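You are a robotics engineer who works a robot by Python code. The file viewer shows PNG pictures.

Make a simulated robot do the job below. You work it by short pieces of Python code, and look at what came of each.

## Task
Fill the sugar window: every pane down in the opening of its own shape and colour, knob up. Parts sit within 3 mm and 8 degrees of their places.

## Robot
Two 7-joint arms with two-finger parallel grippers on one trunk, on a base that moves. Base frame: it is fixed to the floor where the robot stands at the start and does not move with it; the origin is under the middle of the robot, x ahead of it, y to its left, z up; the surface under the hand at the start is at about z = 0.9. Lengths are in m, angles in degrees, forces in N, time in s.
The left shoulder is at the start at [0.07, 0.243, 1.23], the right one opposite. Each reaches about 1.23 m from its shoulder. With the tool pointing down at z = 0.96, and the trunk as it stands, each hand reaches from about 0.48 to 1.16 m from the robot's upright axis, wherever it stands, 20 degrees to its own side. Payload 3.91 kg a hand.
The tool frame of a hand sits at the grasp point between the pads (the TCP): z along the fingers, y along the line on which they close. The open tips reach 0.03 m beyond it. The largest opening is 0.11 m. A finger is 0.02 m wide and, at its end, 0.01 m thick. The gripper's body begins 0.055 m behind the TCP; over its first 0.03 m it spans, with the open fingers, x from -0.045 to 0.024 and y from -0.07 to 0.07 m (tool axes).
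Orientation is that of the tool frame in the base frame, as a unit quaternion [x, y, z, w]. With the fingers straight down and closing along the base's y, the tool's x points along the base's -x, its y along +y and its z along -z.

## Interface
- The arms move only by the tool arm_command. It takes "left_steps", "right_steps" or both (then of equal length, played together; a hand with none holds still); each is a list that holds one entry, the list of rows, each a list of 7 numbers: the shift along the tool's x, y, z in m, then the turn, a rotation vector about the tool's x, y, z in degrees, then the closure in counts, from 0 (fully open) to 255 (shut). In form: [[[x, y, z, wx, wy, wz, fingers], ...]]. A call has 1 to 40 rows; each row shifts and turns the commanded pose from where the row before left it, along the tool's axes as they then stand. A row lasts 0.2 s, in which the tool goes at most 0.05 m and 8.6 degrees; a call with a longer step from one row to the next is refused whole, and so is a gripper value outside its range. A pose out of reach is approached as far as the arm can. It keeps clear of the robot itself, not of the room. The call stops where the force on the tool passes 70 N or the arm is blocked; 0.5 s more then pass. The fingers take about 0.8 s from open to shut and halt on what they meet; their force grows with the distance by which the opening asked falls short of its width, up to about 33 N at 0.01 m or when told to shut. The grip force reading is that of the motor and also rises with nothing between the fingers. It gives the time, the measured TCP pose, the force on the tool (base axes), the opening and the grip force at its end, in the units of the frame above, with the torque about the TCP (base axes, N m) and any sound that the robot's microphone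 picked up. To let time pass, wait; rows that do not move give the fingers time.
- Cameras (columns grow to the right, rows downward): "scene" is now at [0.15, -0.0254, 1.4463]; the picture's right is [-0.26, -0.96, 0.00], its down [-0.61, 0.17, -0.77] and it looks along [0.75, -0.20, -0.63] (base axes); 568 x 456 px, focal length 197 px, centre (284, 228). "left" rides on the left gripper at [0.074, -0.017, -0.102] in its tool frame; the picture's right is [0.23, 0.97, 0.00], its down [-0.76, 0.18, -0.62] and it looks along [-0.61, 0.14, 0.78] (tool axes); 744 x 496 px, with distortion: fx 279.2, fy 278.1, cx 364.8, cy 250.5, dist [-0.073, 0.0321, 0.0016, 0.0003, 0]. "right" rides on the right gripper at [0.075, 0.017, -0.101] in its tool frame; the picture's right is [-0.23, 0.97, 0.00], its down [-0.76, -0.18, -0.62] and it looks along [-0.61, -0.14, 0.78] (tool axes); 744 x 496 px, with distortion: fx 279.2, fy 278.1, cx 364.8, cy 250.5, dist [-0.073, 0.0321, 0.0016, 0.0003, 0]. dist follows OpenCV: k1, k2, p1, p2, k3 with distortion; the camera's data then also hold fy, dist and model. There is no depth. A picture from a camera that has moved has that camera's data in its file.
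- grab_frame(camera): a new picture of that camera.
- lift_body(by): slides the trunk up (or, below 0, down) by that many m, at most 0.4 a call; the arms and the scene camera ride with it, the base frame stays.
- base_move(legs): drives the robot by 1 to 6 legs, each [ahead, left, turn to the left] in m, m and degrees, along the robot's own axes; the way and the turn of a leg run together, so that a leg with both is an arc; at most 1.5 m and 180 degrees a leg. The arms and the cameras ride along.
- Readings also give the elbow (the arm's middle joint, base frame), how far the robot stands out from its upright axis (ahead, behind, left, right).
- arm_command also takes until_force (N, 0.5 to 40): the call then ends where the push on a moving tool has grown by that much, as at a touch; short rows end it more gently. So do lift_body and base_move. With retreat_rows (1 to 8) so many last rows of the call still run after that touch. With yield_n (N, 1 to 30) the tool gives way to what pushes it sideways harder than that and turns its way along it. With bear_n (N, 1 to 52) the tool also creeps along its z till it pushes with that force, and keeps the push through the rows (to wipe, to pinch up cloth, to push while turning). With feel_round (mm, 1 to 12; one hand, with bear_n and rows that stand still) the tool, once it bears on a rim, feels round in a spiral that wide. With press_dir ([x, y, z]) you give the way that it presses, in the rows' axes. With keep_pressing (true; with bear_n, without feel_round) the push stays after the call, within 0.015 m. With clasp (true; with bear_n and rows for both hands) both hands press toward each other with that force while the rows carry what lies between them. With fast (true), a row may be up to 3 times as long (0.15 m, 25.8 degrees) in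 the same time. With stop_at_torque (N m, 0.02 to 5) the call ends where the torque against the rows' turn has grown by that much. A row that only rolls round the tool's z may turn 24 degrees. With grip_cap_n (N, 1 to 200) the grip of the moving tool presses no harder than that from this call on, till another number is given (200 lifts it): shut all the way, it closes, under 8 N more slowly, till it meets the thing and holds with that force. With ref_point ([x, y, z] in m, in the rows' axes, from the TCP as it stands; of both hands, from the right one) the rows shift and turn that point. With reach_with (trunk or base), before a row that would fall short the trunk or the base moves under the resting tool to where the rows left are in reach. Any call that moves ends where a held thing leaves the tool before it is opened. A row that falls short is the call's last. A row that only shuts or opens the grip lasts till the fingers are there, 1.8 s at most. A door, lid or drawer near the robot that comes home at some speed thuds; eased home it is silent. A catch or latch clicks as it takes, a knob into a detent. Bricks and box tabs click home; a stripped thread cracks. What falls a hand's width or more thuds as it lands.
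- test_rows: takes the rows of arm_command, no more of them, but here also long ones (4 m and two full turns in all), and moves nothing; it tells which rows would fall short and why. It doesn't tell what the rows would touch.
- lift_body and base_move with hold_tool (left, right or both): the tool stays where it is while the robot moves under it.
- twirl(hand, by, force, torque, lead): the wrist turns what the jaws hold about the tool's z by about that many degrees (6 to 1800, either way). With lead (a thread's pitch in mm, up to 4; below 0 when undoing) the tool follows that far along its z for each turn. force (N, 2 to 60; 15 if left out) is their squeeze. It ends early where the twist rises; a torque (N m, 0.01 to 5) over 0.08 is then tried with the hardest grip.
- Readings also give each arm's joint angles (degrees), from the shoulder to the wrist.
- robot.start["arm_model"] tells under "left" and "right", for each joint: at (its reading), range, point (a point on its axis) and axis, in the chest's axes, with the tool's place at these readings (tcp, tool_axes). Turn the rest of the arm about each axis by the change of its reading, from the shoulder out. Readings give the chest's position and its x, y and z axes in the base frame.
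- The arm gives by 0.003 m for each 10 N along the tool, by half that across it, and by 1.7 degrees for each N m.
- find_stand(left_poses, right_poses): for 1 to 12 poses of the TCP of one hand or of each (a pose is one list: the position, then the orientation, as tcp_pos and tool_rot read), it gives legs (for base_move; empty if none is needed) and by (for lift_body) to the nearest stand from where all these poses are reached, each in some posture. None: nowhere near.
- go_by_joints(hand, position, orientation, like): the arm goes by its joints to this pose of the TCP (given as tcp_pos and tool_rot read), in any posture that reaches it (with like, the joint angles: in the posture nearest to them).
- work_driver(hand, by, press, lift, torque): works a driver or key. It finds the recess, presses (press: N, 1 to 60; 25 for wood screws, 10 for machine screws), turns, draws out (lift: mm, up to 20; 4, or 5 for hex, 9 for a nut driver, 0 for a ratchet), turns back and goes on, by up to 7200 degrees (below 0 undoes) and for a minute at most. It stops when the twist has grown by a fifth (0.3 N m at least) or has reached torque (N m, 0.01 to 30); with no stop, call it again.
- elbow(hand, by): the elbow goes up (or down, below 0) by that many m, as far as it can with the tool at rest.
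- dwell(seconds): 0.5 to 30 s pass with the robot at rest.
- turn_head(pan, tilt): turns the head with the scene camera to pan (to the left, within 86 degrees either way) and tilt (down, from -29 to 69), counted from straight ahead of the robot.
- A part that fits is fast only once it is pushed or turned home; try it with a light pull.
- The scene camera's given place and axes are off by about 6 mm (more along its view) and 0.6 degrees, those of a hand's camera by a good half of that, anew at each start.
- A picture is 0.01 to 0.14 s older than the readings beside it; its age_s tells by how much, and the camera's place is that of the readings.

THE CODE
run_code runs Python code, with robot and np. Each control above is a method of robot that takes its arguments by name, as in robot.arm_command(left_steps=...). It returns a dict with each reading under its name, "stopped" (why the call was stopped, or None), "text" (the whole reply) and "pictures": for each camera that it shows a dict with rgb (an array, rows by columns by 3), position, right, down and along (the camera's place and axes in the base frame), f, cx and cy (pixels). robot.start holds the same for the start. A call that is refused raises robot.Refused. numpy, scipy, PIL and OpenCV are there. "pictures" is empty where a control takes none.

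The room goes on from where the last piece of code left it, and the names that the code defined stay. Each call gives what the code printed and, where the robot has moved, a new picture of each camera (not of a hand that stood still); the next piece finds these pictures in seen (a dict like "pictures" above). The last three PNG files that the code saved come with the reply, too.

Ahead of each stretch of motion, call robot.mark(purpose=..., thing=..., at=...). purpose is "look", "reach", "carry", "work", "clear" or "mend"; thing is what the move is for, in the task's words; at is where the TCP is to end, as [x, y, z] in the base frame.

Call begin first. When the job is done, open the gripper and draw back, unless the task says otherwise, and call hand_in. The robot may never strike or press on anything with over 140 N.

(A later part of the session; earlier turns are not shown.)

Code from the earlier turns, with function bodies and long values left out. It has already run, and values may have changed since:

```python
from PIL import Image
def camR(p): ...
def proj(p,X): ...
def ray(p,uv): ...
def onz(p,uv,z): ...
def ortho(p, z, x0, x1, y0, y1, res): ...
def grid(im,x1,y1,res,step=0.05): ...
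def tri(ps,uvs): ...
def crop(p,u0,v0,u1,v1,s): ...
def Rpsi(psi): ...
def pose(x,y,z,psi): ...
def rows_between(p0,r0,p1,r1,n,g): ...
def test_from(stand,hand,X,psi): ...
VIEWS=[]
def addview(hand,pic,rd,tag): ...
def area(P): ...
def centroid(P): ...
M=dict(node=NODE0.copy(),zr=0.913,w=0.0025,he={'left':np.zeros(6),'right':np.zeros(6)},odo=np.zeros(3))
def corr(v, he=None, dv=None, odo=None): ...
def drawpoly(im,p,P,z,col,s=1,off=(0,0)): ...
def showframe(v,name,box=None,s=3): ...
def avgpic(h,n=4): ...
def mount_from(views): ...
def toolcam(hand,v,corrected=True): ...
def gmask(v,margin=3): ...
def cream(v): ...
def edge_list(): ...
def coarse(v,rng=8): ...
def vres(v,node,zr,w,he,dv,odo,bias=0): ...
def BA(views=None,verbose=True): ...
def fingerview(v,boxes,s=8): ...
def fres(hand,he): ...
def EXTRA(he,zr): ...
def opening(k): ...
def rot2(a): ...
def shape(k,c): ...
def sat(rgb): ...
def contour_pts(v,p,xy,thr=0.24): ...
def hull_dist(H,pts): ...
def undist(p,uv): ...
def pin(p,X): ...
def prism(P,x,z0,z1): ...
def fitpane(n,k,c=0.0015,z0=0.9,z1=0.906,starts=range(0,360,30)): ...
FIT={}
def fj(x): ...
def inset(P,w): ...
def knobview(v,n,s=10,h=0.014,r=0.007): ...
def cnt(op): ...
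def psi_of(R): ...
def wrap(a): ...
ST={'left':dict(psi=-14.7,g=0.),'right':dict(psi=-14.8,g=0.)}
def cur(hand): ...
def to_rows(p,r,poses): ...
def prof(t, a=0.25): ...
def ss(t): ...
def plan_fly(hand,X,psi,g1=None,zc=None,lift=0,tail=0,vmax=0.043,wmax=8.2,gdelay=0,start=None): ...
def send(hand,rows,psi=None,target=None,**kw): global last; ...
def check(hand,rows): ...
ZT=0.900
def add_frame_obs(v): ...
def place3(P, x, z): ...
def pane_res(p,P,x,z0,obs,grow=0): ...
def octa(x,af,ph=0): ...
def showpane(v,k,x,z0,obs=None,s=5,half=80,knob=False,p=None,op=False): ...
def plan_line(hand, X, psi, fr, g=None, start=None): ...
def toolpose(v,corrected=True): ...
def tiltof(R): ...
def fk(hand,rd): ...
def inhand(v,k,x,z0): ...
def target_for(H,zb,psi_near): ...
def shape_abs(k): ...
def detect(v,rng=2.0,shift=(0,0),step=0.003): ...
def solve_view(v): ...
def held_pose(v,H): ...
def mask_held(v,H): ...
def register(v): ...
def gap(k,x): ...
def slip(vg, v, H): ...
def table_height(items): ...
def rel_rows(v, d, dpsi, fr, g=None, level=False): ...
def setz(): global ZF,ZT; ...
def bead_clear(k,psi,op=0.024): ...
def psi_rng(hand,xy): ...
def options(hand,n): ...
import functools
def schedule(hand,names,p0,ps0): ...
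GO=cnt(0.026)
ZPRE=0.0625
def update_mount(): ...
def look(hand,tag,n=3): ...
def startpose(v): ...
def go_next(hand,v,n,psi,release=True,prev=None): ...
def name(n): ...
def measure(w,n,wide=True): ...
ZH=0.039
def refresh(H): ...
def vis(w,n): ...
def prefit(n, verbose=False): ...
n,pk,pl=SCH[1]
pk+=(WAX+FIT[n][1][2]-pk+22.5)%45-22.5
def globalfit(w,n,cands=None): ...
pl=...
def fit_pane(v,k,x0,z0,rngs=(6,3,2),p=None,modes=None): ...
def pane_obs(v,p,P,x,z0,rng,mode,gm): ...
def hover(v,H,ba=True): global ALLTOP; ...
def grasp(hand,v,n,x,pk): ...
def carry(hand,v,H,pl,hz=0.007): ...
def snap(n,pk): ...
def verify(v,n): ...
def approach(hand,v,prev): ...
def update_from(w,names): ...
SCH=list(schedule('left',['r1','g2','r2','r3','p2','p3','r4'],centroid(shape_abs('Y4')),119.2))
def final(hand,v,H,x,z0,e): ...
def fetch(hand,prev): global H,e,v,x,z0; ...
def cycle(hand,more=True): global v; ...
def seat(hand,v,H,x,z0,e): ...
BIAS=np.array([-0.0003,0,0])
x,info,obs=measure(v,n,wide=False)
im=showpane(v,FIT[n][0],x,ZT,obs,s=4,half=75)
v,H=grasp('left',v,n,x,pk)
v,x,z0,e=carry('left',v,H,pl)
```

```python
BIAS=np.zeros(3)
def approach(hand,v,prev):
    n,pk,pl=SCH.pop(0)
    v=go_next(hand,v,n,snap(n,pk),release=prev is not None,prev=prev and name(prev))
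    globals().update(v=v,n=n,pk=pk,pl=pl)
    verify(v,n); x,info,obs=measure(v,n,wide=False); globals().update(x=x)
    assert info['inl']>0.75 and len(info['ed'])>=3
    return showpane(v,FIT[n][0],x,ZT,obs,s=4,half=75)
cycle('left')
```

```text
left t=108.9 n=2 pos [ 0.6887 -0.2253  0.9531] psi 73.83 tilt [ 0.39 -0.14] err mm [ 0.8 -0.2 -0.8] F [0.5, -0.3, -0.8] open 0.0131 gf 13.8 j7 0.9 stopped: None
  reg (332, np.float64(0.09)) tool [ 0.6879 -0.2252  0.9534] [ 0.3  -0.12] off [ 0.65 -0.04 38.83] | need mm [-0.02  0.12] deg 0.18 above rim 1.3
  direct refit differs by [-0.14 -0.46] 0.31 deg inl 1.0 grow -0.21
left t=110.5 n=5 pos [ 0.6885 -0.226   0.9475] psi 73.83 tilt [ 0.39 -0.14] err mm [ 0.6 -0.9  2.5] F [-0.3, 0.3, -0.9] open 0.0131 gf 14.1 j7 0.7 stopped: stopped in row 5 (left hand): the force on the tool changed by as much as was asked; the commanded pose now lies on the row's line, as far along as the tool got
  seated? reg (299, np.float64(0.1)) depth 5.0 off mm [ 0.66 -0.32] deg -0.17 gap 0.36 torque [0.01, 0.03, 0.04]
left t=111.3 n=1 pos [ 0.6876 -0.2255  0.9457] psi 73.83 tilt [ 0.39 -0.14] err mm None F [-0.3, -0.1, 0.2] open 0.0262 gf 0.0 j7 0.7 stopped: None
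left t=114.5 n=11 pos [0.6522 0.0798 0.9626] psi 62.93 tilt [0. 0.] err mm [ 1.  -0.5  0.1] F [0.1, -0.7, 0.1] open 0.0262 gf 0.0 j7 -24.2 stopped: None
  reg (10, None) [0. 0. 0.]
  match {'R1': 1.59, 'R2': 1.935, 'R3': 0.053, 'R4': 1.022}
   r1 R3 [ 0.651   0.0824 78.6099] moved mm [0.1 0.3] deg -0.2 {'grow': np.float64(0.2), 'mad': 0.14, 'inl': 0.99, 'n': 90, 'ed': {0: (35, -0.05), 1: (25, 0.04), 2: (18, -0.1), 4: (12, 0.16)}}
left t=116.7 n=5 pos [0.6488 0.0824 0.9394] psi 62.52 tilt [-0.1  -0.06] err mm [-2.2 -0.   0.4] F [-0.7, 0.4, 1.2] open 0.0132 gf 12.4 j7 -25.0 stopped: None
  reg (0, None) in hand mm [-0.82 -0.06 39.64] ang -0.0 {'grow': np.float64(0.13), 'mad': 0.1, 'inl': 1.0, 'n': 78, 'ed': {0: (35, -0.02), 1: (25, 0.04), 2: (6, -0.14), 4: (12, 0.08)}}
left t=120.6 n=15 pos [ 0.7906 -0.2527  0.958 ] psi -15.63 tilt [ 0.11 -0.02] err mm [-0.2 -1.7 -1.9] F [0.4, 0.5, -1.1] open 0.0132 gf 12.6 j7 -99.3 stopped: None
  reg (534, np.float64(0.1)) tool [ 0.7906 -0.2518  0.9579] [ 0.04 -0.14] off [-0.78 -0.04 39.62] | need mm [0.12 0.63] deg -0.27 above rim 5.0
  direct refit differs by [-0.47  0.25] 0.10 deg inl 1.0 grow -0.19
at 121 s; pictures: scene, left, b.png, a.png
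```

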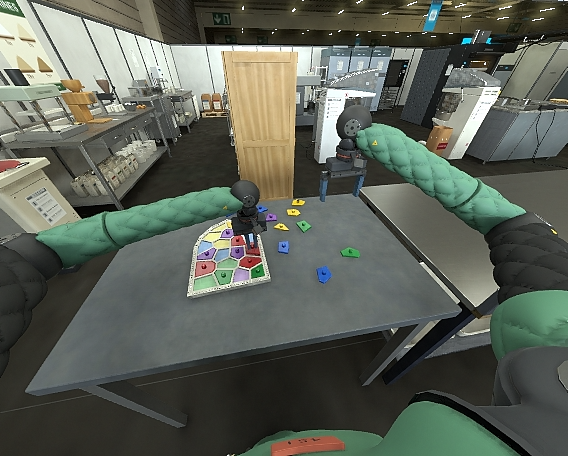

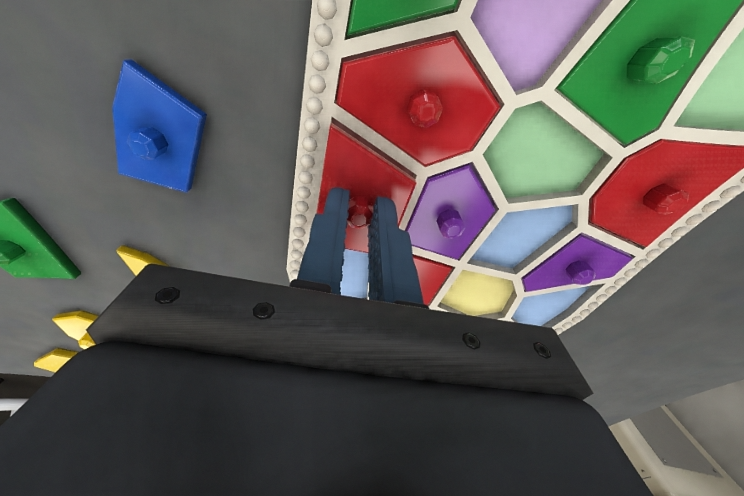

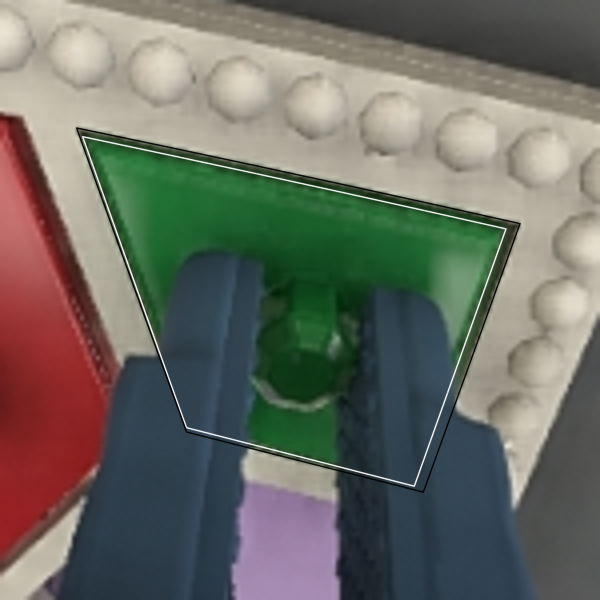

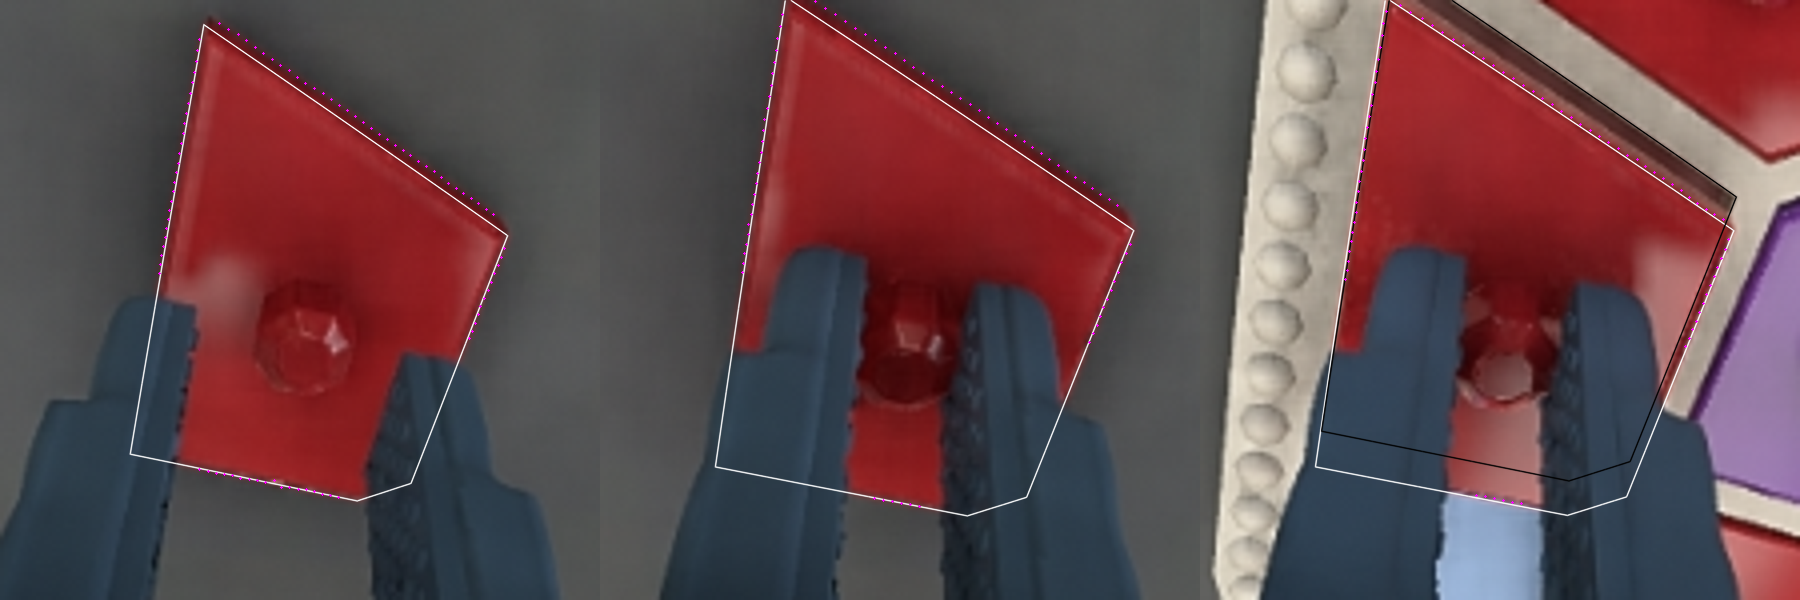

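```python
cycle('left',more=False)
RIGHT=['b1','g3','b2','g4','y2','y3','p4','y4','b3','b4']
for n_ in RIGHT:
    k_,x0=FIT[n_]; res=[]
    for w in VIEWS:
        if not vis(w,n_) or w['tag'].split()[0] in('rim','seat'): continue
        try: xx,inf,ob=fit_pane(w,k_,x0,ZT,rngs=(6,3,2))
        except Exception as ex: continue
        if inf['n']>50 and len(inf['ed'])>=4: res.append((w['tag'],xx,inf['inl'],inf['mad']))
    good=[r for r in res if r[2]>0.9]
    print(n_,k_,x0,len(res),len(good),np.median([r[1] for r in good],0) if good else [(r[0],r[1],r[2]) for r in res],np.std([r[1] for r in good],0) if good else '')
    if good: FIT[n_]=(k_,np.median([r[1] for r in good],0))
```

```text
left t=121.3 n=2 pos [ 0.7913 -0.2506  0.9558] psi -16.10 tilt [ 0.1  -0.13] err mm [0.5 0.5 1.1] F [-0.1, -0.3, -0.6] open 0.0132 gf 13.0 j7 -99.9 stopped: None
  reg (520, np.float64(0.09)) tool [ 0.7917 -0.2498  0.9556] [ 0.11 -0.09] off [-0.78 -0.04 39.62] | need mm [-0.9  -1.38] deg 0.20 above rim 2.7
  direct refit differs by [-0.44 -0.02] 0.25 deg inl 0.98 grow 0.05
left t=123.0 n=5 pos [ 0.7903 -0.251   0.9468] psi -16.10 tilt [ 0.21 -0.15] err mm [-0.7 -0.2  1. ] F [-0.1, 0.3, -0.4] open 0.0132 gf 12.4 j7 -100.0 stopped: stopped in row 5 (left hand): the force on the tool changed by as much as was asked; the commanded pose now lies on the row's line, as far along as the tool got
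  seated? reg (508, np.float64(0.09)) depth 5.2 off mm [0.44 0.71] deg -0.22 gap 0.11 torque [-0.02, 0.0, -0.01]
b1 B1 [  0.5738  -0.4151 367.7468] 1 1 [  0.5746  -0.4155 367.5273] [0. 0. 0.]
g3 G4 [ 0.6007 -0.5639 -6.7127] 4 3 [ 0.6014 -0.5644 -6.3118] [0.0003 0.0001 0.1447]
b2 B2 [  0.7526  -0.3645 -27.6331] 6 6 [  0.7539  -0.3639 -27.3746] [0.0003 0.0001 0.2149]
g4 G1 [  0.8218  -0.5064 280.5867] 5 5 [  0.8235  -0.506  280.747 ] [0.0003 0.0005 0.2099]
y2 Y3 [  0.865   -0.4162 115.2   ] 3 2 [  0.8649  -0.4165 115.0605] [0.0004 0.0001 0.1046]
y3 Y1 [  0.9299  -0.5209 175.4986] 4 4 [  0.9333  -0.5215 174.8644] [0.0015 0.0018 0.1666]
p4 P1 [  0.9484  -0.4111 354.2947] 0 0 [] 
y4 Y2 [  0.9916  -0.5883 173.9897] 1 1 [  0.9948  -0.589  175.044 ] [0. 0. 0.]
b3 B4 [ 1.0393 -0.3983 -2.2   ] 2 1 [ 1.0401 -0.3977 -1.4842] [0. 0. 0.]
b4 B3 [ 1.0927 -0.2651 -0.6   ] 1 1 [ 1.0925 -0.2653 -0.562 ] [0. 0. 0.]
at 123 s; pictures: scene, left, b.png
```

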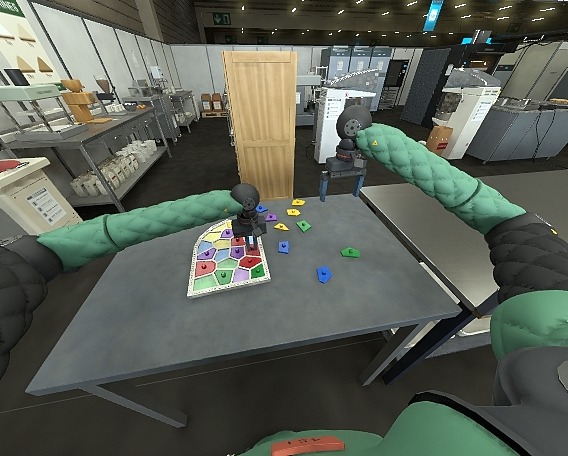

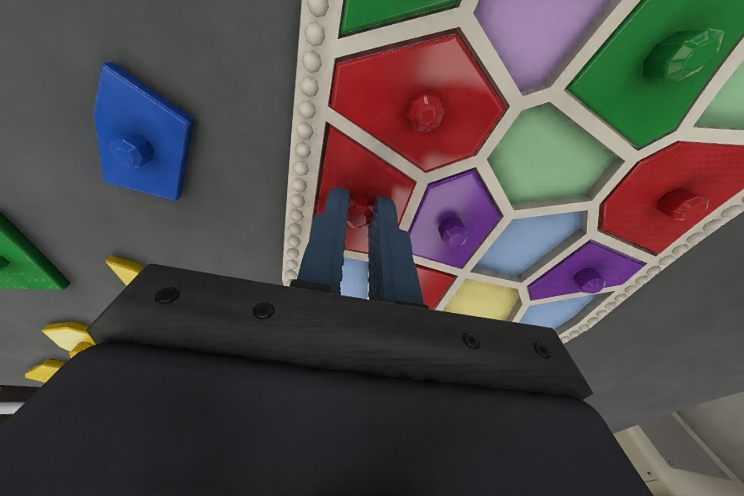

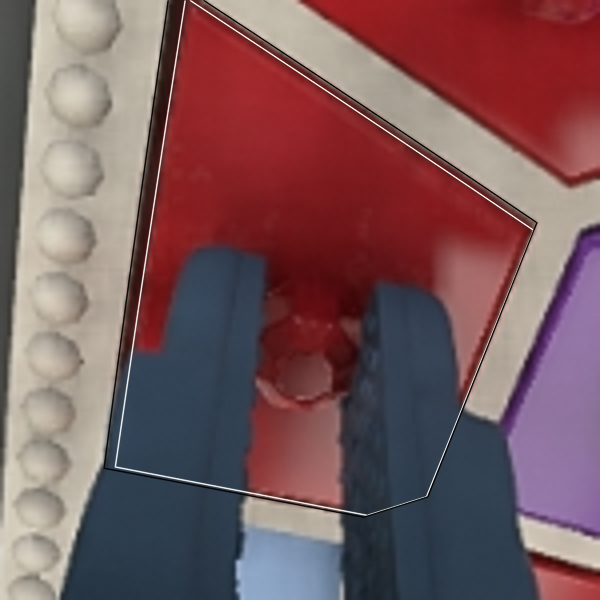

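```python
def schedule(hand,names,p0,ps0):
    opts={n:[(float(a),float(b)) for a,b in options(hand,n)] for n in names}; cen={n:tuple(centroid(shape_abs(FIT[n][0]))) for n in names}; pos={n:tuple(FIT[n][1][:2]) for n in names}
    import math
    def mc(a,b,pa,pb): return max(math.dist(a,b)/0.04,abs(pa-pb)/8)+0.06*abs(pa-pb)
    mid=70 if hand=='left' else -100
    @functools.lru_cache(None)
    def go(rem,ln,ps):
        if not rem: return 0,()
        p=tuple(p0) if ln is None else cen[ln]; best=(1e9,())
        for n in rem:
            for pk,pl in opts[n]:
                c=mc(p,pos[n],ps,pk)+mc(pos[n],cen[n],pk,pl)+0.002*abs(pl-mid); r=go(rem-{n},n,pl)
                if c+r[0]<best[0]: best=(c+r[0],((n,pk,pl),)+r[1])
        return best
    return go(frozenset(names),None,ps0)[1]
SCH=list(schedule('right',RIGHT,(0.682,-0.533),-14.8))
for n_,a,b in SCH: print(n_,FIT[n_][0],round(a),round(b),'bead %.1f'%bead_clear(FIT[n_][0],b))
vl=v; vr=look('right','idle2'); print(register(vr))
n,pk,pl=SCH[0]; pk=snap(n,pk); XR=np.r_[FIT[n][1][:2],ZT+ZPRE]; XL=np.array([0.78,0.27,1.13])
g_old=ST['left']['g']; ST['left']['g']=GO
p0,r0,ps0=startpose(vl); poses=[]; N=16
for i in range(1,N+1):
    s=float(prof((i-1)/(N-1),0.17)); p=p0+(XL-p0)*s; p[2]+=0.03*ss(i/3)*(1-s)
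    poses.append((p,r0,GO if i<3 else max(0,round(GO*(1-(i-2)/6)))))
rl=to_rows(p0,r0,poses); ST['left']['g']=g_old
rr=plan_fly('right',XR,pk,GO,start=startpose(vr),vmax=0.018)
print(len(rl),len(rr),np.linalg.norm(np.array(rl)[:,:3],axis=1).max())
rr=[[0,0,0,0,0,0,0]]*(len(rl)-len(rr))+rr
print(robot.test_rows(left_steps=[rl],right_steps=[rr])['text'])
```

```text
g3 G4 -22 -16 bead 78.3
y2 Y3 -36 -151 bead 5.8
b3 B4 -152 -151 bead 6.8
p4 P1 -157 -151 bead 6.0
b1 B1 -143 -151 bead 69.7
g4 G1 -140 -61 bead 4.9
b2 B2 -88 -61 bead 5.7
y3 Y1 -66 -241 bead 66.1
y4 Y2 -246 -61 bead 10.9
b4 B3 -61 -61 bead 3.1
(424, np.float64(0.15))
16 14 0.043566836817982416
every row is in reach
at 123 s; pictures: scene
```

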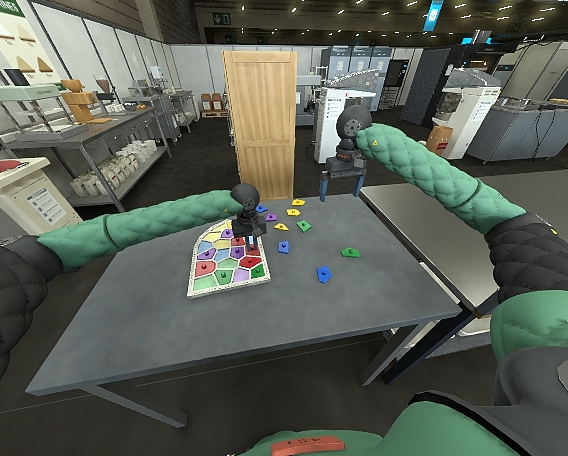

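```python
vr['obs']=vr['obs'][:0]
robot.mark(purpose="clear",thing="red pane",at=[float(a) for a in XL])
send('left',[[0,0,0,0,0,0,GO]])
robot.mark(purpose="reach",thing="green pane (right hand; the left hand draws back)",at=[float(XR[0]),float(XR[1]),float(ZT+ZH)])
last=robot.arm_command(left_steps=[rl],right_steps=[rr]); ST['left']['g']=0; ST['right'].update(g=GO,psi=pk); SCH.pop(0)
print(last['stopped'],last['left_tcp_pos'],last['right_tcp_pos'],XR,last['right_joint angles'],last['right_elbow'])
v=look('right','pre '+n); print(register(v)); vp=look('left','park'); print(register(vp)); BA()
verify(v,n); x,info,obs=measure(v,n,wide=False)
Image.fromarray(showpane(v,FIT[n][0],x,ZT,obs,s=5,half=65,knob=(0.0135,0.010,0.007,0.014))).save('a.png')
```

```text
left t=123.8 n=1 pos [ 0.7904 -0.2519  0.9472] psi -15.63 tilt [ 0.23 -0.03] err mm None F [0.1, -0.8, 0.1] open 0.0264 gf 0.0 j7 -99.4 stopped: None
None [0.7783, 0.2709, 1.1307] [0.6009, -0.5639, 0.9643] [ 0.6014 -0.5644  0.9625] [56.7, 75.3, -62.1, 127.0, -99.7, 90.9, -123.1] [0.1625, -0.8177, 1.1528]
(0, None)
(594, np.float64(0.1))
zr 0.9133 +-0.0003 w 0.00301 bias 0.08 odo [ 0.0003  0.0011 -0.0021] node sd 0.00013
left he mm [ 3.27 -0.46 -1.56] deg [-0.1  -0.02 -0.26] sd [0.12 0.19 0.28] [0.02 0.03 0.03]
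right he mm [-1.12  4.08 -0.02] deg [ 0.37 -0.22  0.13] sd [0.26 0.28 0.39] [0.08 0.07 0.07]
   left seat R1 408 mad px 0.08 [-0.05 -0.65 -0.41] [-0.02 -0.07  0.01]
   left hover G3 352 mad px 0.09 [-0.45 -0.21  0.34] [ 0.07  0.11 -0.03]
   left rim G3 332 mad px 0.09 [-0.06  0.33  0.01] [0.06 0.08 0.03]
   left seat G3 299 mad px 0.10 [ 0.28 -0.23  0.22] [ 0.03  0.03 -0.05]
   left hover R3 534 mad px 0.10 [ 0.59 -0.33  0.38] [-0.09 -0.1   0.03]
   left rim R3 520 mad px 0.09 [0.51 0.11 0.19] [-0.03 -0.05 -0.01]
   left seat R3 508 mad px 0.09 [0.39 0.69 0.48] [-0.07  0.   -0.01]
   left park 594 mad px 0.10 [-0.45 -0.41 -0.18] [ 0.05 -0.07  0.12]
  match {'G1': 1.117, 'G2': 1.379, 'G3': 3.032, 'G4': 0.014}
   g3 G4 [ 0.602  -0.5652 -6.4699] moved mm [ 0.1 -0. ] deg -0.1 {'grow': np.float64(0.07), 'mad': 0.17, 'inl': 1.0, 'n': 90, 'ed': {0: (37, -0.05), 1: (7, 0.01), 2: (13, 0.07), 3: (8, -0.12), 4: (11, -0.07), 5: (14, 0.19)}}
at 128 s; pictures: scene, right, left, a.png
```

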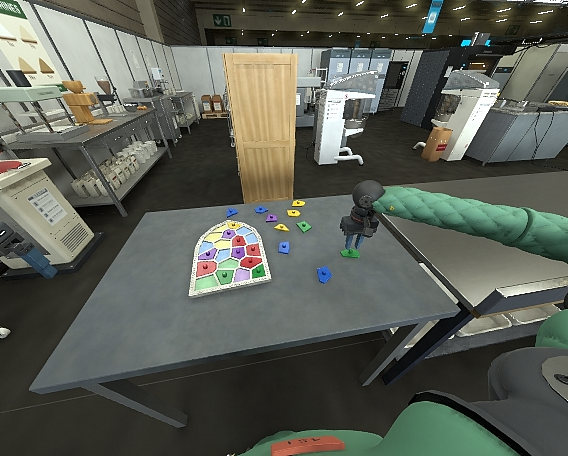

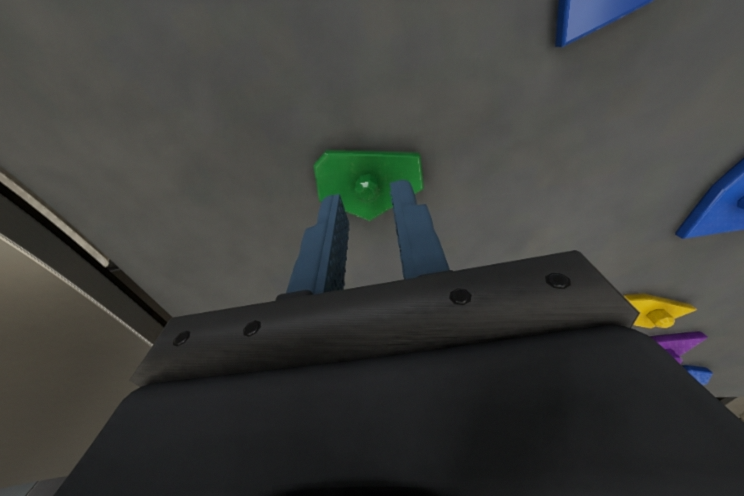

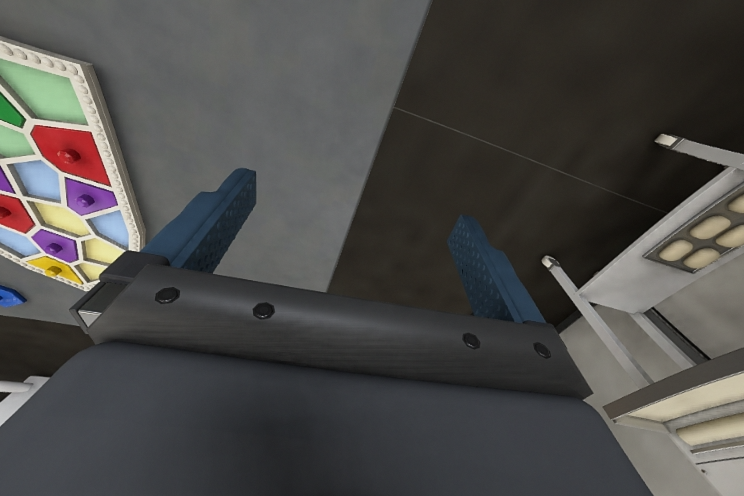

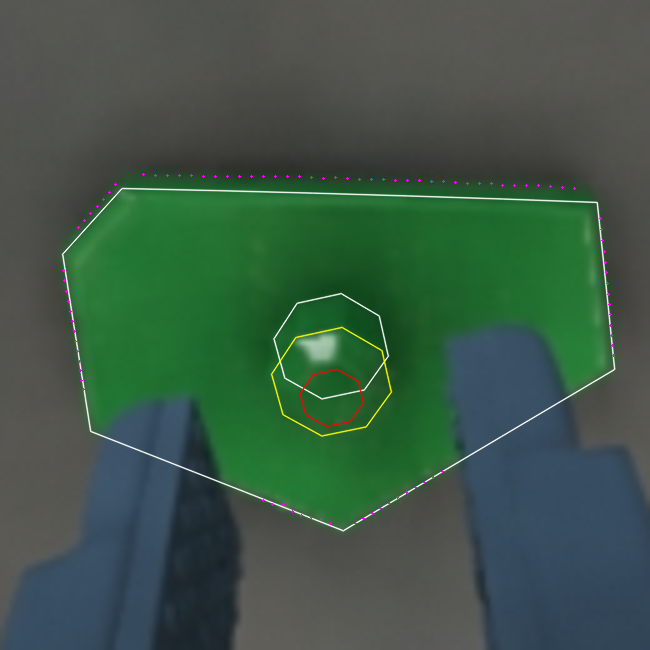

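```python
im=showpane(v,FIT[n][0],x,ZT,obs,s=4,half=75)
v,H=grasp('right',v,n,x,pk); Image.fromarray(np.hstack([im,H['img']])).save('a.png')
v,x,z0,e=carry('right',v,H,pl); Image.fromarray(np.hstack([im,H['img'],H['img2']])).save('a.png')
```

```text
right t=130.1 n=5 pos [ 0.5994 -0.5664  0.9393] psi -22.01 tilt [-0.09  0.13] err mm [-2.6 -1.2  0.3] F [0.1, 0.3, 0.7] open 0.0134 gf 11.8 j7 -123.5 stopped: None
  reg (0, None) in hand mm [-0.46  0.05 38.9 ] ang -0.23 {'grow': np.float64(-0.09), 'mad': 0.14, 'inl': 0.99, 'n': 77, 'ed': {0: (37, -0.02), 1: (7, 0.01), 2: (13, 0.04), 3: (2, -0.38), 4: (4, 0.1), 5: (14, -0.02)}}
right t=134.1 n=15 pos [ 0.7741 -0.1518  0.9609] psi -15.87 tilt [0.26 0.2 ] err mm [ 2.6 -1.7  1.7] F [-0.8, 1.1, -1.1] open 0.0134 gf 12.3 j7 -94.8 stopped: None
  reg (490, np.float64(0.16)) tool [ 0.7743 -0.1506  0.9603] [0.37 0.21] off [-0.26 -0.07 38.97] | need mm [-2.45  0.23] deg 0.19 above rim 8.0
  direct refit differs by [-0.13  0.24] 0.15 deg inl 0.96 grow -0.49
at 134 s; pictures: scene, right, a.png
```

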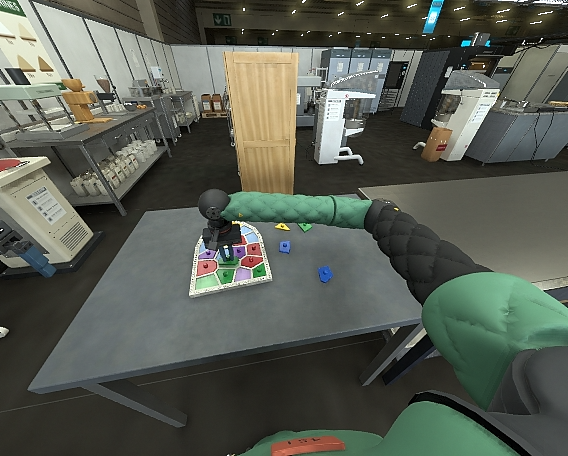

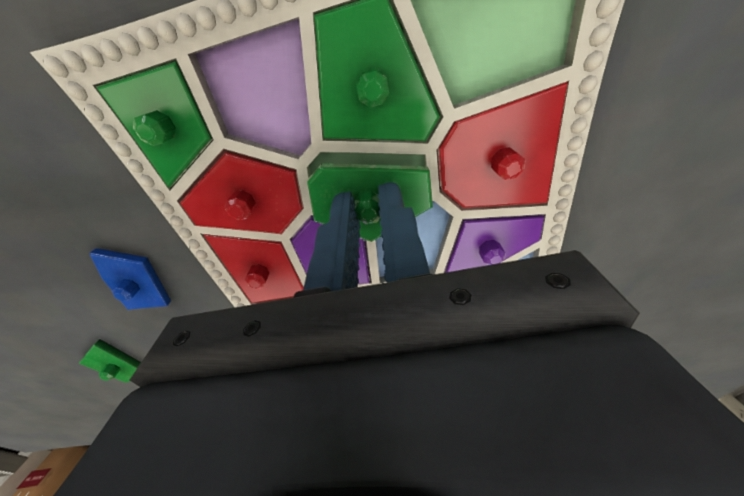

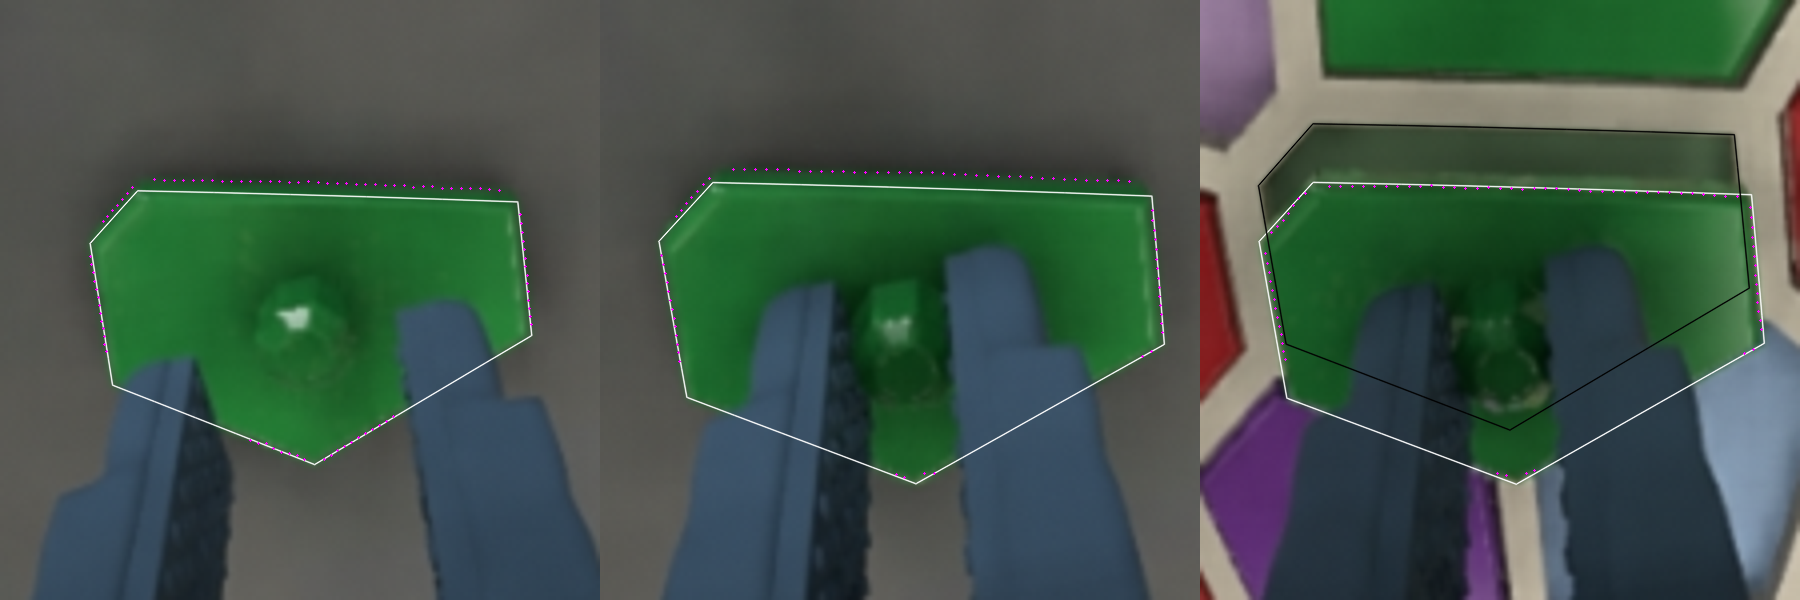

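```python
cycle('right')
```

```text
right t=135.6 n=2 pos [ 0.7717 -0.1497  0.9535] psi -15.74 tilt [0.14 0.21] err mm [-0.1  0.7 -0.7] F [-0.1, 0.5, 0.7] open 0.0134 gf 12.4 j7 -94.6 stopped: None
  reg (466, np.float64(0.16)) tool [ 0.7713 -0.1494  0.9538] [0.34 0.24] off [-0.26 -0.07 38.97] | need mm [ 0.56 -0.94] deg 0.15 above rim 1.5
  direct refit differs by [-0.18  0.14] 0.11 deg inl 0.97 grow -0.51
right t=137.2 n=5 pos [ 0.772  -0.15    0.9463] psi -15.29 tilt [0.26 0.2 ] err mm [0.3 0.1 1. ] F [-0.5, -0.8, 0.1] open 0.0134 gf 11.9 j7 -95.2 stopped: stopped in row 5 (right hand): the force on the tool changed by as much as was asked; the commanded pose now lies on the row's line, as far along as the tool got
  seated? reg (456, np.float64(0.14)) depth 5.4 off mm [-0.83  0.8 ] deg 0.35 gap -0.32 torque [0.0, -0.01, 0.01]
right t=138.0 n=1 pos [ 0.7713 -0.1499  0.9465] psi -15.29 tilt [0.14 0.21] err mm None F [-0.1, 0.0, 0.6] open 0.0261 gf 0.1 j7 -95.3 stopped: None
right t=140.6 n=11 pos [ 0.8652 -0.4183  0.9618] psi -36.00 tilt [-0.36 -0.37] err mm [ 0.3 -1.8 -0.8] F [-0.2, -0.6, -0.2] open 0.0261 gf 0.1 j7 -103.3 stopped: None
  reg (0, None) [0. 0. 0.]
  match {'Y1': 3.744, 'Y2': 4.468, 'Y3': 0.215, 'Y4': 0.84}
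   y2 Y3 [  0.865   -0.4172 114.9039] moved mm [0.6 0. ] deg 0.0 {'grow': np.float64(0.54), 'mad': 0.09, 'inl': 1.0, 'n': 89, 'ed': {0: (24, 0.0), 1: (11, 0.02), 2: (7, -0.04), 3: (35, 0.05), 4: (12, -0.05)}}
right t=142.8 n=5 pos [ 0.865  -0.4171  0.9411] psi -36.00 tilt [0.07 0.22] err mm [0.  0.1 2. ] F [-0.2, 1.1, 0.1] open 0.0132 gf 14.3 j7 -103.7 stopped: None
  reg (0, None) in hand mm [-0.55 -0.22 41.1 ] ang 0.14 {'grow': np.float64(0.57), 'mad': 0.17, 'inl': 1.0, 'n': 69, 'ed': {0: (12, 0.09), 1: (4, -0.14), 2: (6, -0.01), 3: (35, 0.04), 4: (12, -0.07)}}
right t=147.0 n=19 pos [ 0.9819 -0.1817  0.962 ] psi -150.93 tilt [-0.28 -0.31] err mm [-2.3  0.4  0.5] F [0.2, 0.1, -0.2] open 0.0132 gf 14.0 j7 18.1 stopped: None
  reg (191, np.float64(0.16)) tool [ 0.9829 -0.1821  0.9621] [-0.15 -0.28] off [-0.55 -0.05 41.13] | need mm [1.03 0.29] deg -0.11 above rim 7.5
  direct refit differs by [0.75 0.04] 0.04 deg inl 0.96 grow 0.02
at 147 s; pictures: scene, right, b.png, a.png
```

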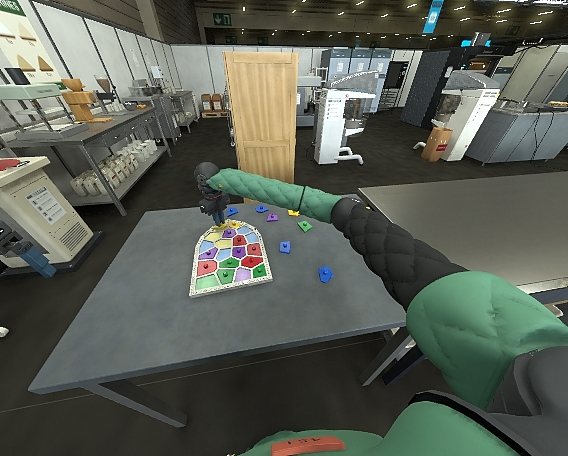

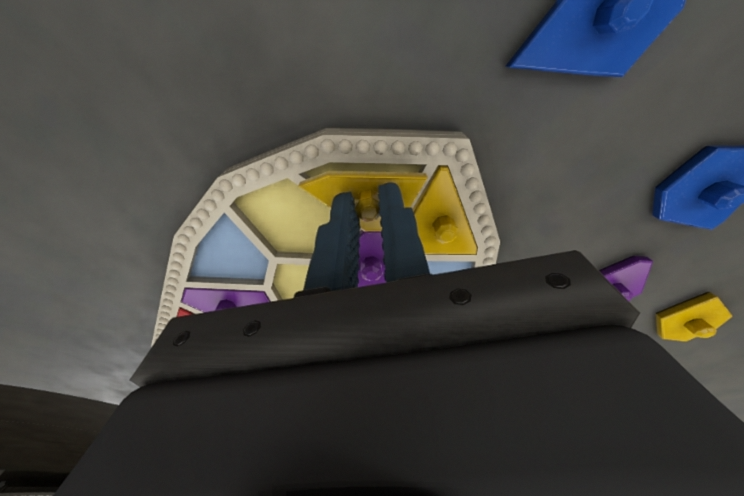

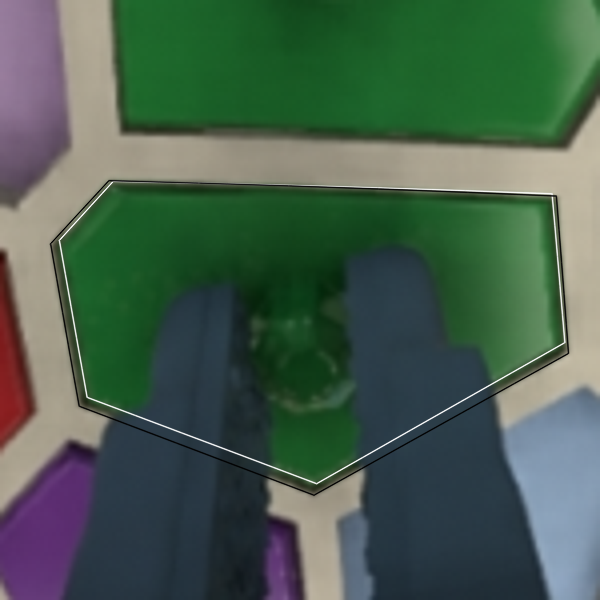

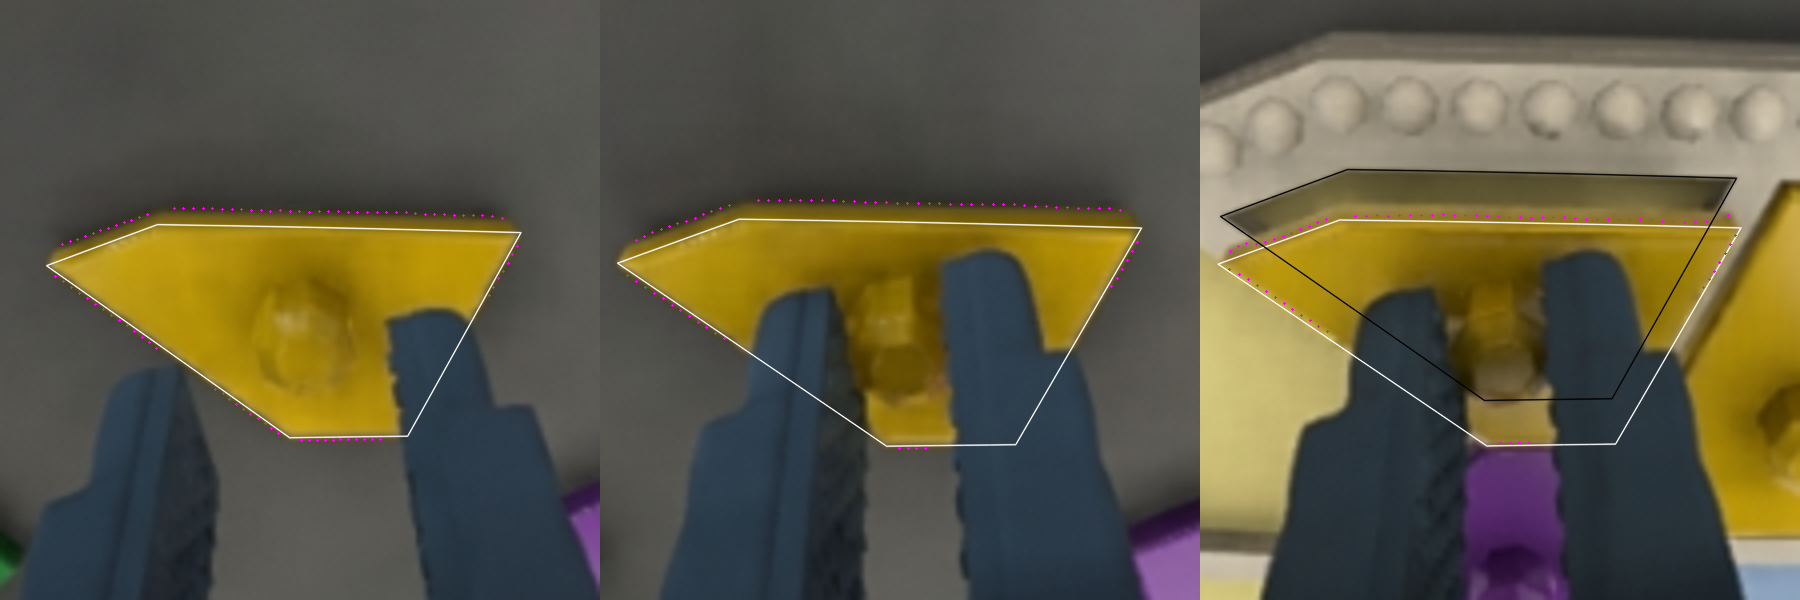

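```python
BIAS=np.array([-0.0003,-0.0001,0])
cycle('right')
BIAS=np.zeros(3)
```

```text
right t=147.7 n=2 pos [ 0.9829 -0.1813  0.956 ] psi -150.82 tilt [-0.14 -0.39] err mm [-1.   0.5 -0.3] F [0.0, -0.4, -0.7] open 0.0132 gf 13.8 j7 17.9 stopped: None
  reg (151, np.float64(0.16)) tool [ 0.9839 -0.1818  0.9565] [-0.16 -0.37] off [-0.55 -0.05 41.13] | need mm [ 0.03 -0.02] deg -0.15 above rim 2.0
  direct refit differs by [ 0.83 -0.05] 0.07 deg inl 1.0 grow 0.15
right t=149.4 n=5 pos [ 0.9844 -0.1817  0.9495] psi -150.82 tilt [-0.27 -0.31] err mm [0.8 0.2 2.1] F [-0.1, 0.3, -0.3] open 0.0132 gf 14.2 j7 17.8 stopped: stopped in row 5 (right hand): the force on the tool changed by as much as was asked; the commanded pose now lies on the row's line, as far along as the tool got
  seated? reg (127, np.float64(0.15)) depth 5.6 off mm [0.67 0.92] deg 0.16 gap -0.04 torque [-0.03, 0.0, 0.01]
right t=150.0 n=1 pos [ 0.984  -0.1813  0.9483] psi -151.29 tilt [-0.3 -0.2] err mm None F [0.2, 0.4, 0.4] open 0.0264 gf 0.0 j7 18.3 stopped: None
right t=152.2 n=9 pos [ 1.0384 -0.3991  0.9625] psi -152.46 tilt [0.2  0.17] err mm [-1.7 -1.4 -0.1] F [-0.5, -0.1, -0.6] open 0.0264 gf 0.0 j7 0.1 stopped: None
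  reg (582, np.float64(0.16)) [-0.6 -0.8 -0.3]
  match {'B1': 1.525, 'B3': 1.806, 'B2': 2.175, 'B4': 0.052}
   b3 B4 [ 1.0402 -0.3971 -1.7115] moved mm [-0.2 -0.2] deg 0.3 {'grow': np.float64(0.25), 'mad': 0.19, 'inl': 1.0, 'n': 81, 'ed': {0: (4, -0.07), 1: (19, -0.1), 3: (13, 0.19), 4: (26, -0.12), 5: (19, 0.14)}}
right t=154.3 n=5 pos [ 1.039  -0.3971  0.9382] psi -152.46 tilt [0.06 0.25] err mm [-1.2  0.  -0.9] F [-0.2, -0.3, 1.3] open 0.013 gf 14.3 j7 -0.3 stopped: None
  reg (427, np.float64(0.18)) in hand mm [-0.34  0.17 38.75] ang -0.01 {'grow': np.float64(0.27), 'mad': 0.11, 'inl': 1.0, 'n': 65, 'ed': {0: (3, 0.05), 1: (5, 0.09), 3: (12, 0.04), 4: (26, 0.02), 5: (19, 0.01)}}
right t=156.5 n=9 pos [ 0.9171 -0.2592  0.9593] psi -151.18 tilt [ 0.03 -0.11] err mm [-1.6  0.9  0.1] F [0.5, 0.5, -0.8] open 0.013 gf 14.3 j7 19.6 stopped: None
  reg (693, np.float64(0.17)) tool [ 0.9182 -0.2594  0.9593] [ 0.11 -0.2 ] off [-0.06  0.03 38.36] | need mm [ 0.1  -1.19] deg 0.37 above rim 7.4
  direct refit differs by [ 0.58 -0.08] -0.05 deg inl 1.0 grow -0.25
at 157 s; pictures: scene, right, b.png, a.png
```

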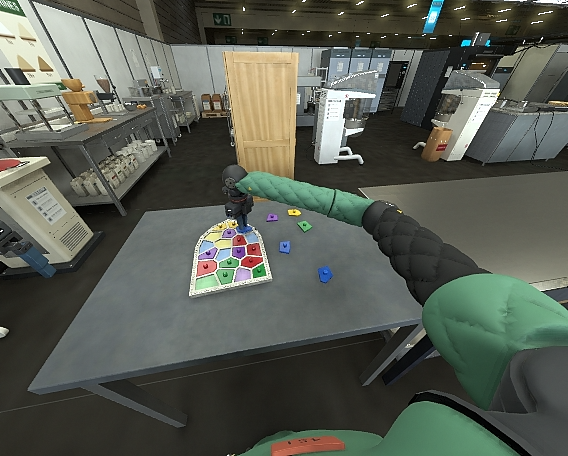

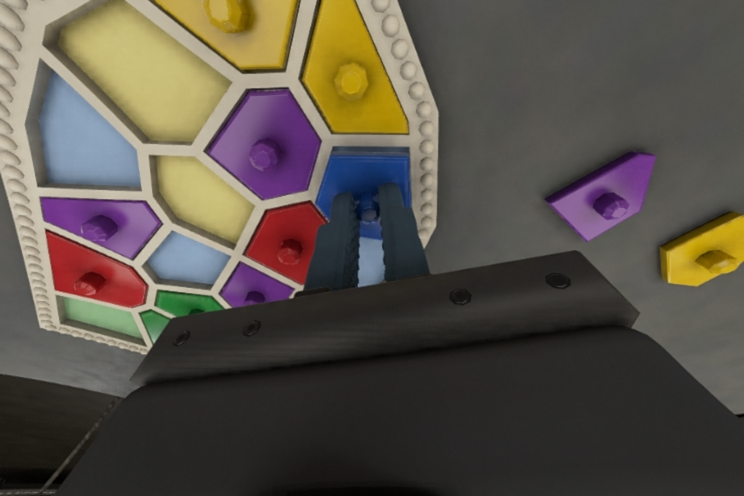

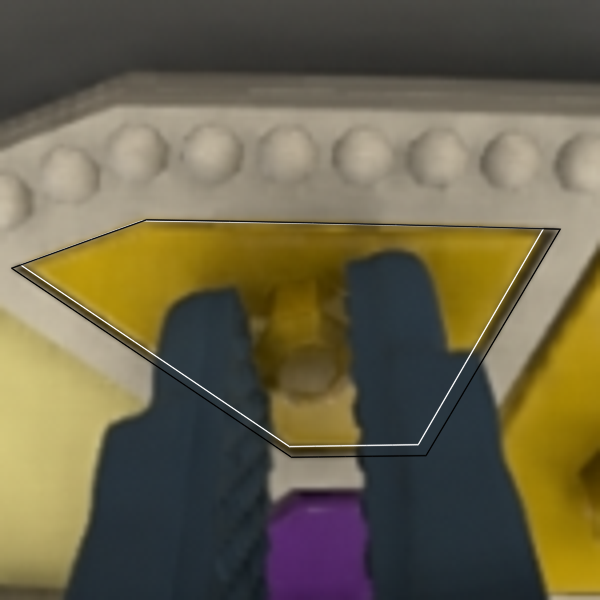

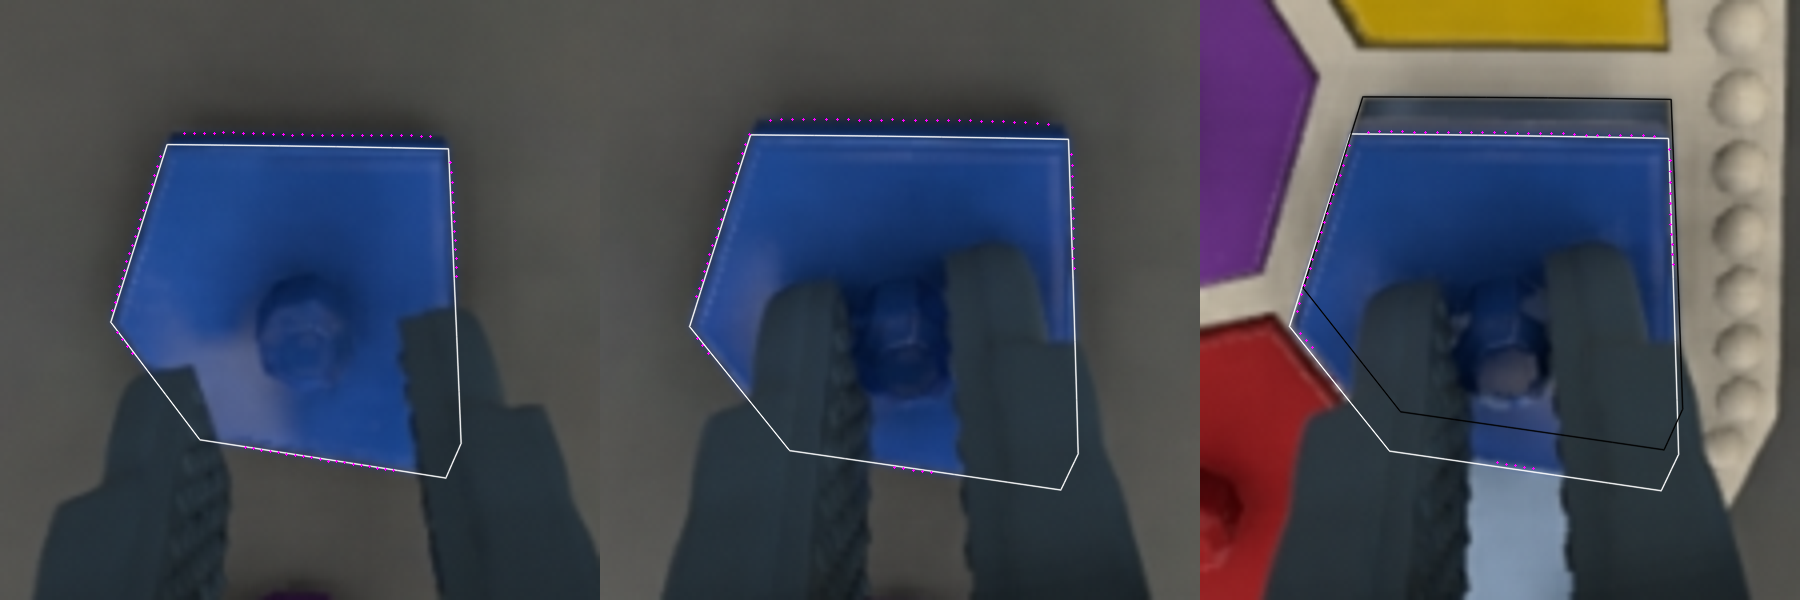

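```python
g=globalfit(v,'p4'); print(g)
k_=min(g,key=lambda a:g[a][0]); assert k_=='P1'; FIT['p4']=(k_,g[k_][1])
cycle('right')
```

```text
{'P1': (np.float64(0.084), array([ 0.9503, -0.4101, -6.0162])), 'P2': (np.float64(2.384), array([ 0.9478, -0.4047, 42.3403])), 'P3': (np.float64(1.576), array([  0.9507,  -0.4102, 169.7445])), 'P4': (np.float64(1.432), array([ 0.9507, -0.4101,  3.5319]))}
right t=157.2 n=2 pos [ 0.9193 -0.261   0.9527] psi -150.68 tilt [0. 0.] err mm [ 1.  -0.4 -1. ] F [-0.4, 0.5, -0.1] open 0.013 gf 14.9 j7 18.8 stopped: None
  reg (682, np.float64(0.17)) tool [ 0.9194 -0.2608  0.953 ] [ 0.05 -0.14] off [-0.06  0.03 38.36] | need mm [-1.14  0.25] deg -0.11 above rim 1.0
  direct refit differs by [1.51 0.54] 0.17 deg inl 0.92 grow -0.22
right t=158.9 n=5 pos [ 0.9179 -0.261   0.9468] psi -150.68 tilt [0. 0.] err mm [-0.7 -0.4  2. ] F [-0.4, 0.7, 0.4] open 0.013 gf 14.6 j7 18.8 stopped: stopped in row 5 (right hand): the force on the tool changed by as much as was asked; the commanded pose now lies on the row's line, as far along as the tool got
  seated? reg (647, np.float64(0.18)) depth 5.2 off mm [ 0.02 -0.55] deg 0.13 gap 0.40 torque [-0.01, -0.01, -0.03]
right t=159.4 n=1 pos [ 0.9177 -0.2607  0.9465] psi -150.68 tilt [0. 0.] err mm None F [-1.1, -0.9, -0.2] open 0.0265 gf 0.2 j7 18.8 stopped: None
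right t=161.3 n=7 pos [ 0.9497 -0.4098  0.9627] psi -157.16 tilt [-0.11 -0.02] err mm [-0.6  0.3 -0.1] F [-0.6, 0.6, 0.2] open 0.0265 gf 0.0 j7 11.4 stopped: None
  reg (560, np.float64(0.15)) [-0.1 -0.3 -0.3]
  match {'P1': 0.063, 'P2': 1.495, 'P3': 1.793, 'P4': 1.718}
   p4 P1 [ 0.9505 -0.4109 -5.9406] moved mm [-0.   0.1] deg -0.2 {'grow': np.float64(0.04), 'mad': 0.12, 'inl': 1.0, 'n': 87, 'ed': {0: (17, 0.04), 1: (7, -0.19), 2: (21, 0.04), 3: (7, -0.07), 4: (35, -0.01)}}
right t=163.4 n=5 pos [ 0.948  -0.4112  0.9399] psi -156.46 tilt [0. 0.] err mm [-2.5 -0.3  0.6] F [0.6, -1.6, 2.0] open 0.0133 gf 13.2 j7 10.4 stopped: None
  reg (435, np.float64(0.17)) in hand mm [ 0.69  0.49 40.47] ang -0.14 {'grow': np.float64(0.03), 'mad': 0.09, 'inl': 1.0, 'n': 73, 'ed': {0: (9, 0.04), 2: (22, -0.0), 3: (7, 0.15), 4: (35, -0.02)}}
right t=166.4 n=13 pos [ 0.7022 -0.1703  0.9603] psi -151.18 tilt [ 0.17 -0.19] err mm [-0.7  1.7 -0.7] F [0.2, 0.2, 0.1] open 0.0133 gf 12.8 j7 45.8 stopped: None
  reg (357, np.float64(0.16)) tool [ 0.7027 -0.1705  0.96  ] [ 0.13 -0.11] off [ 0.94  0.44 40.33] | need mm [-0.18 -1.67] deg 0.39 above rim 6.1
  direct refit differs by [0.59 0.36] 0.21 deg inl 0.93 grow -0.32
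at 166 s; pictures: scene, right, b.png, a.png
```

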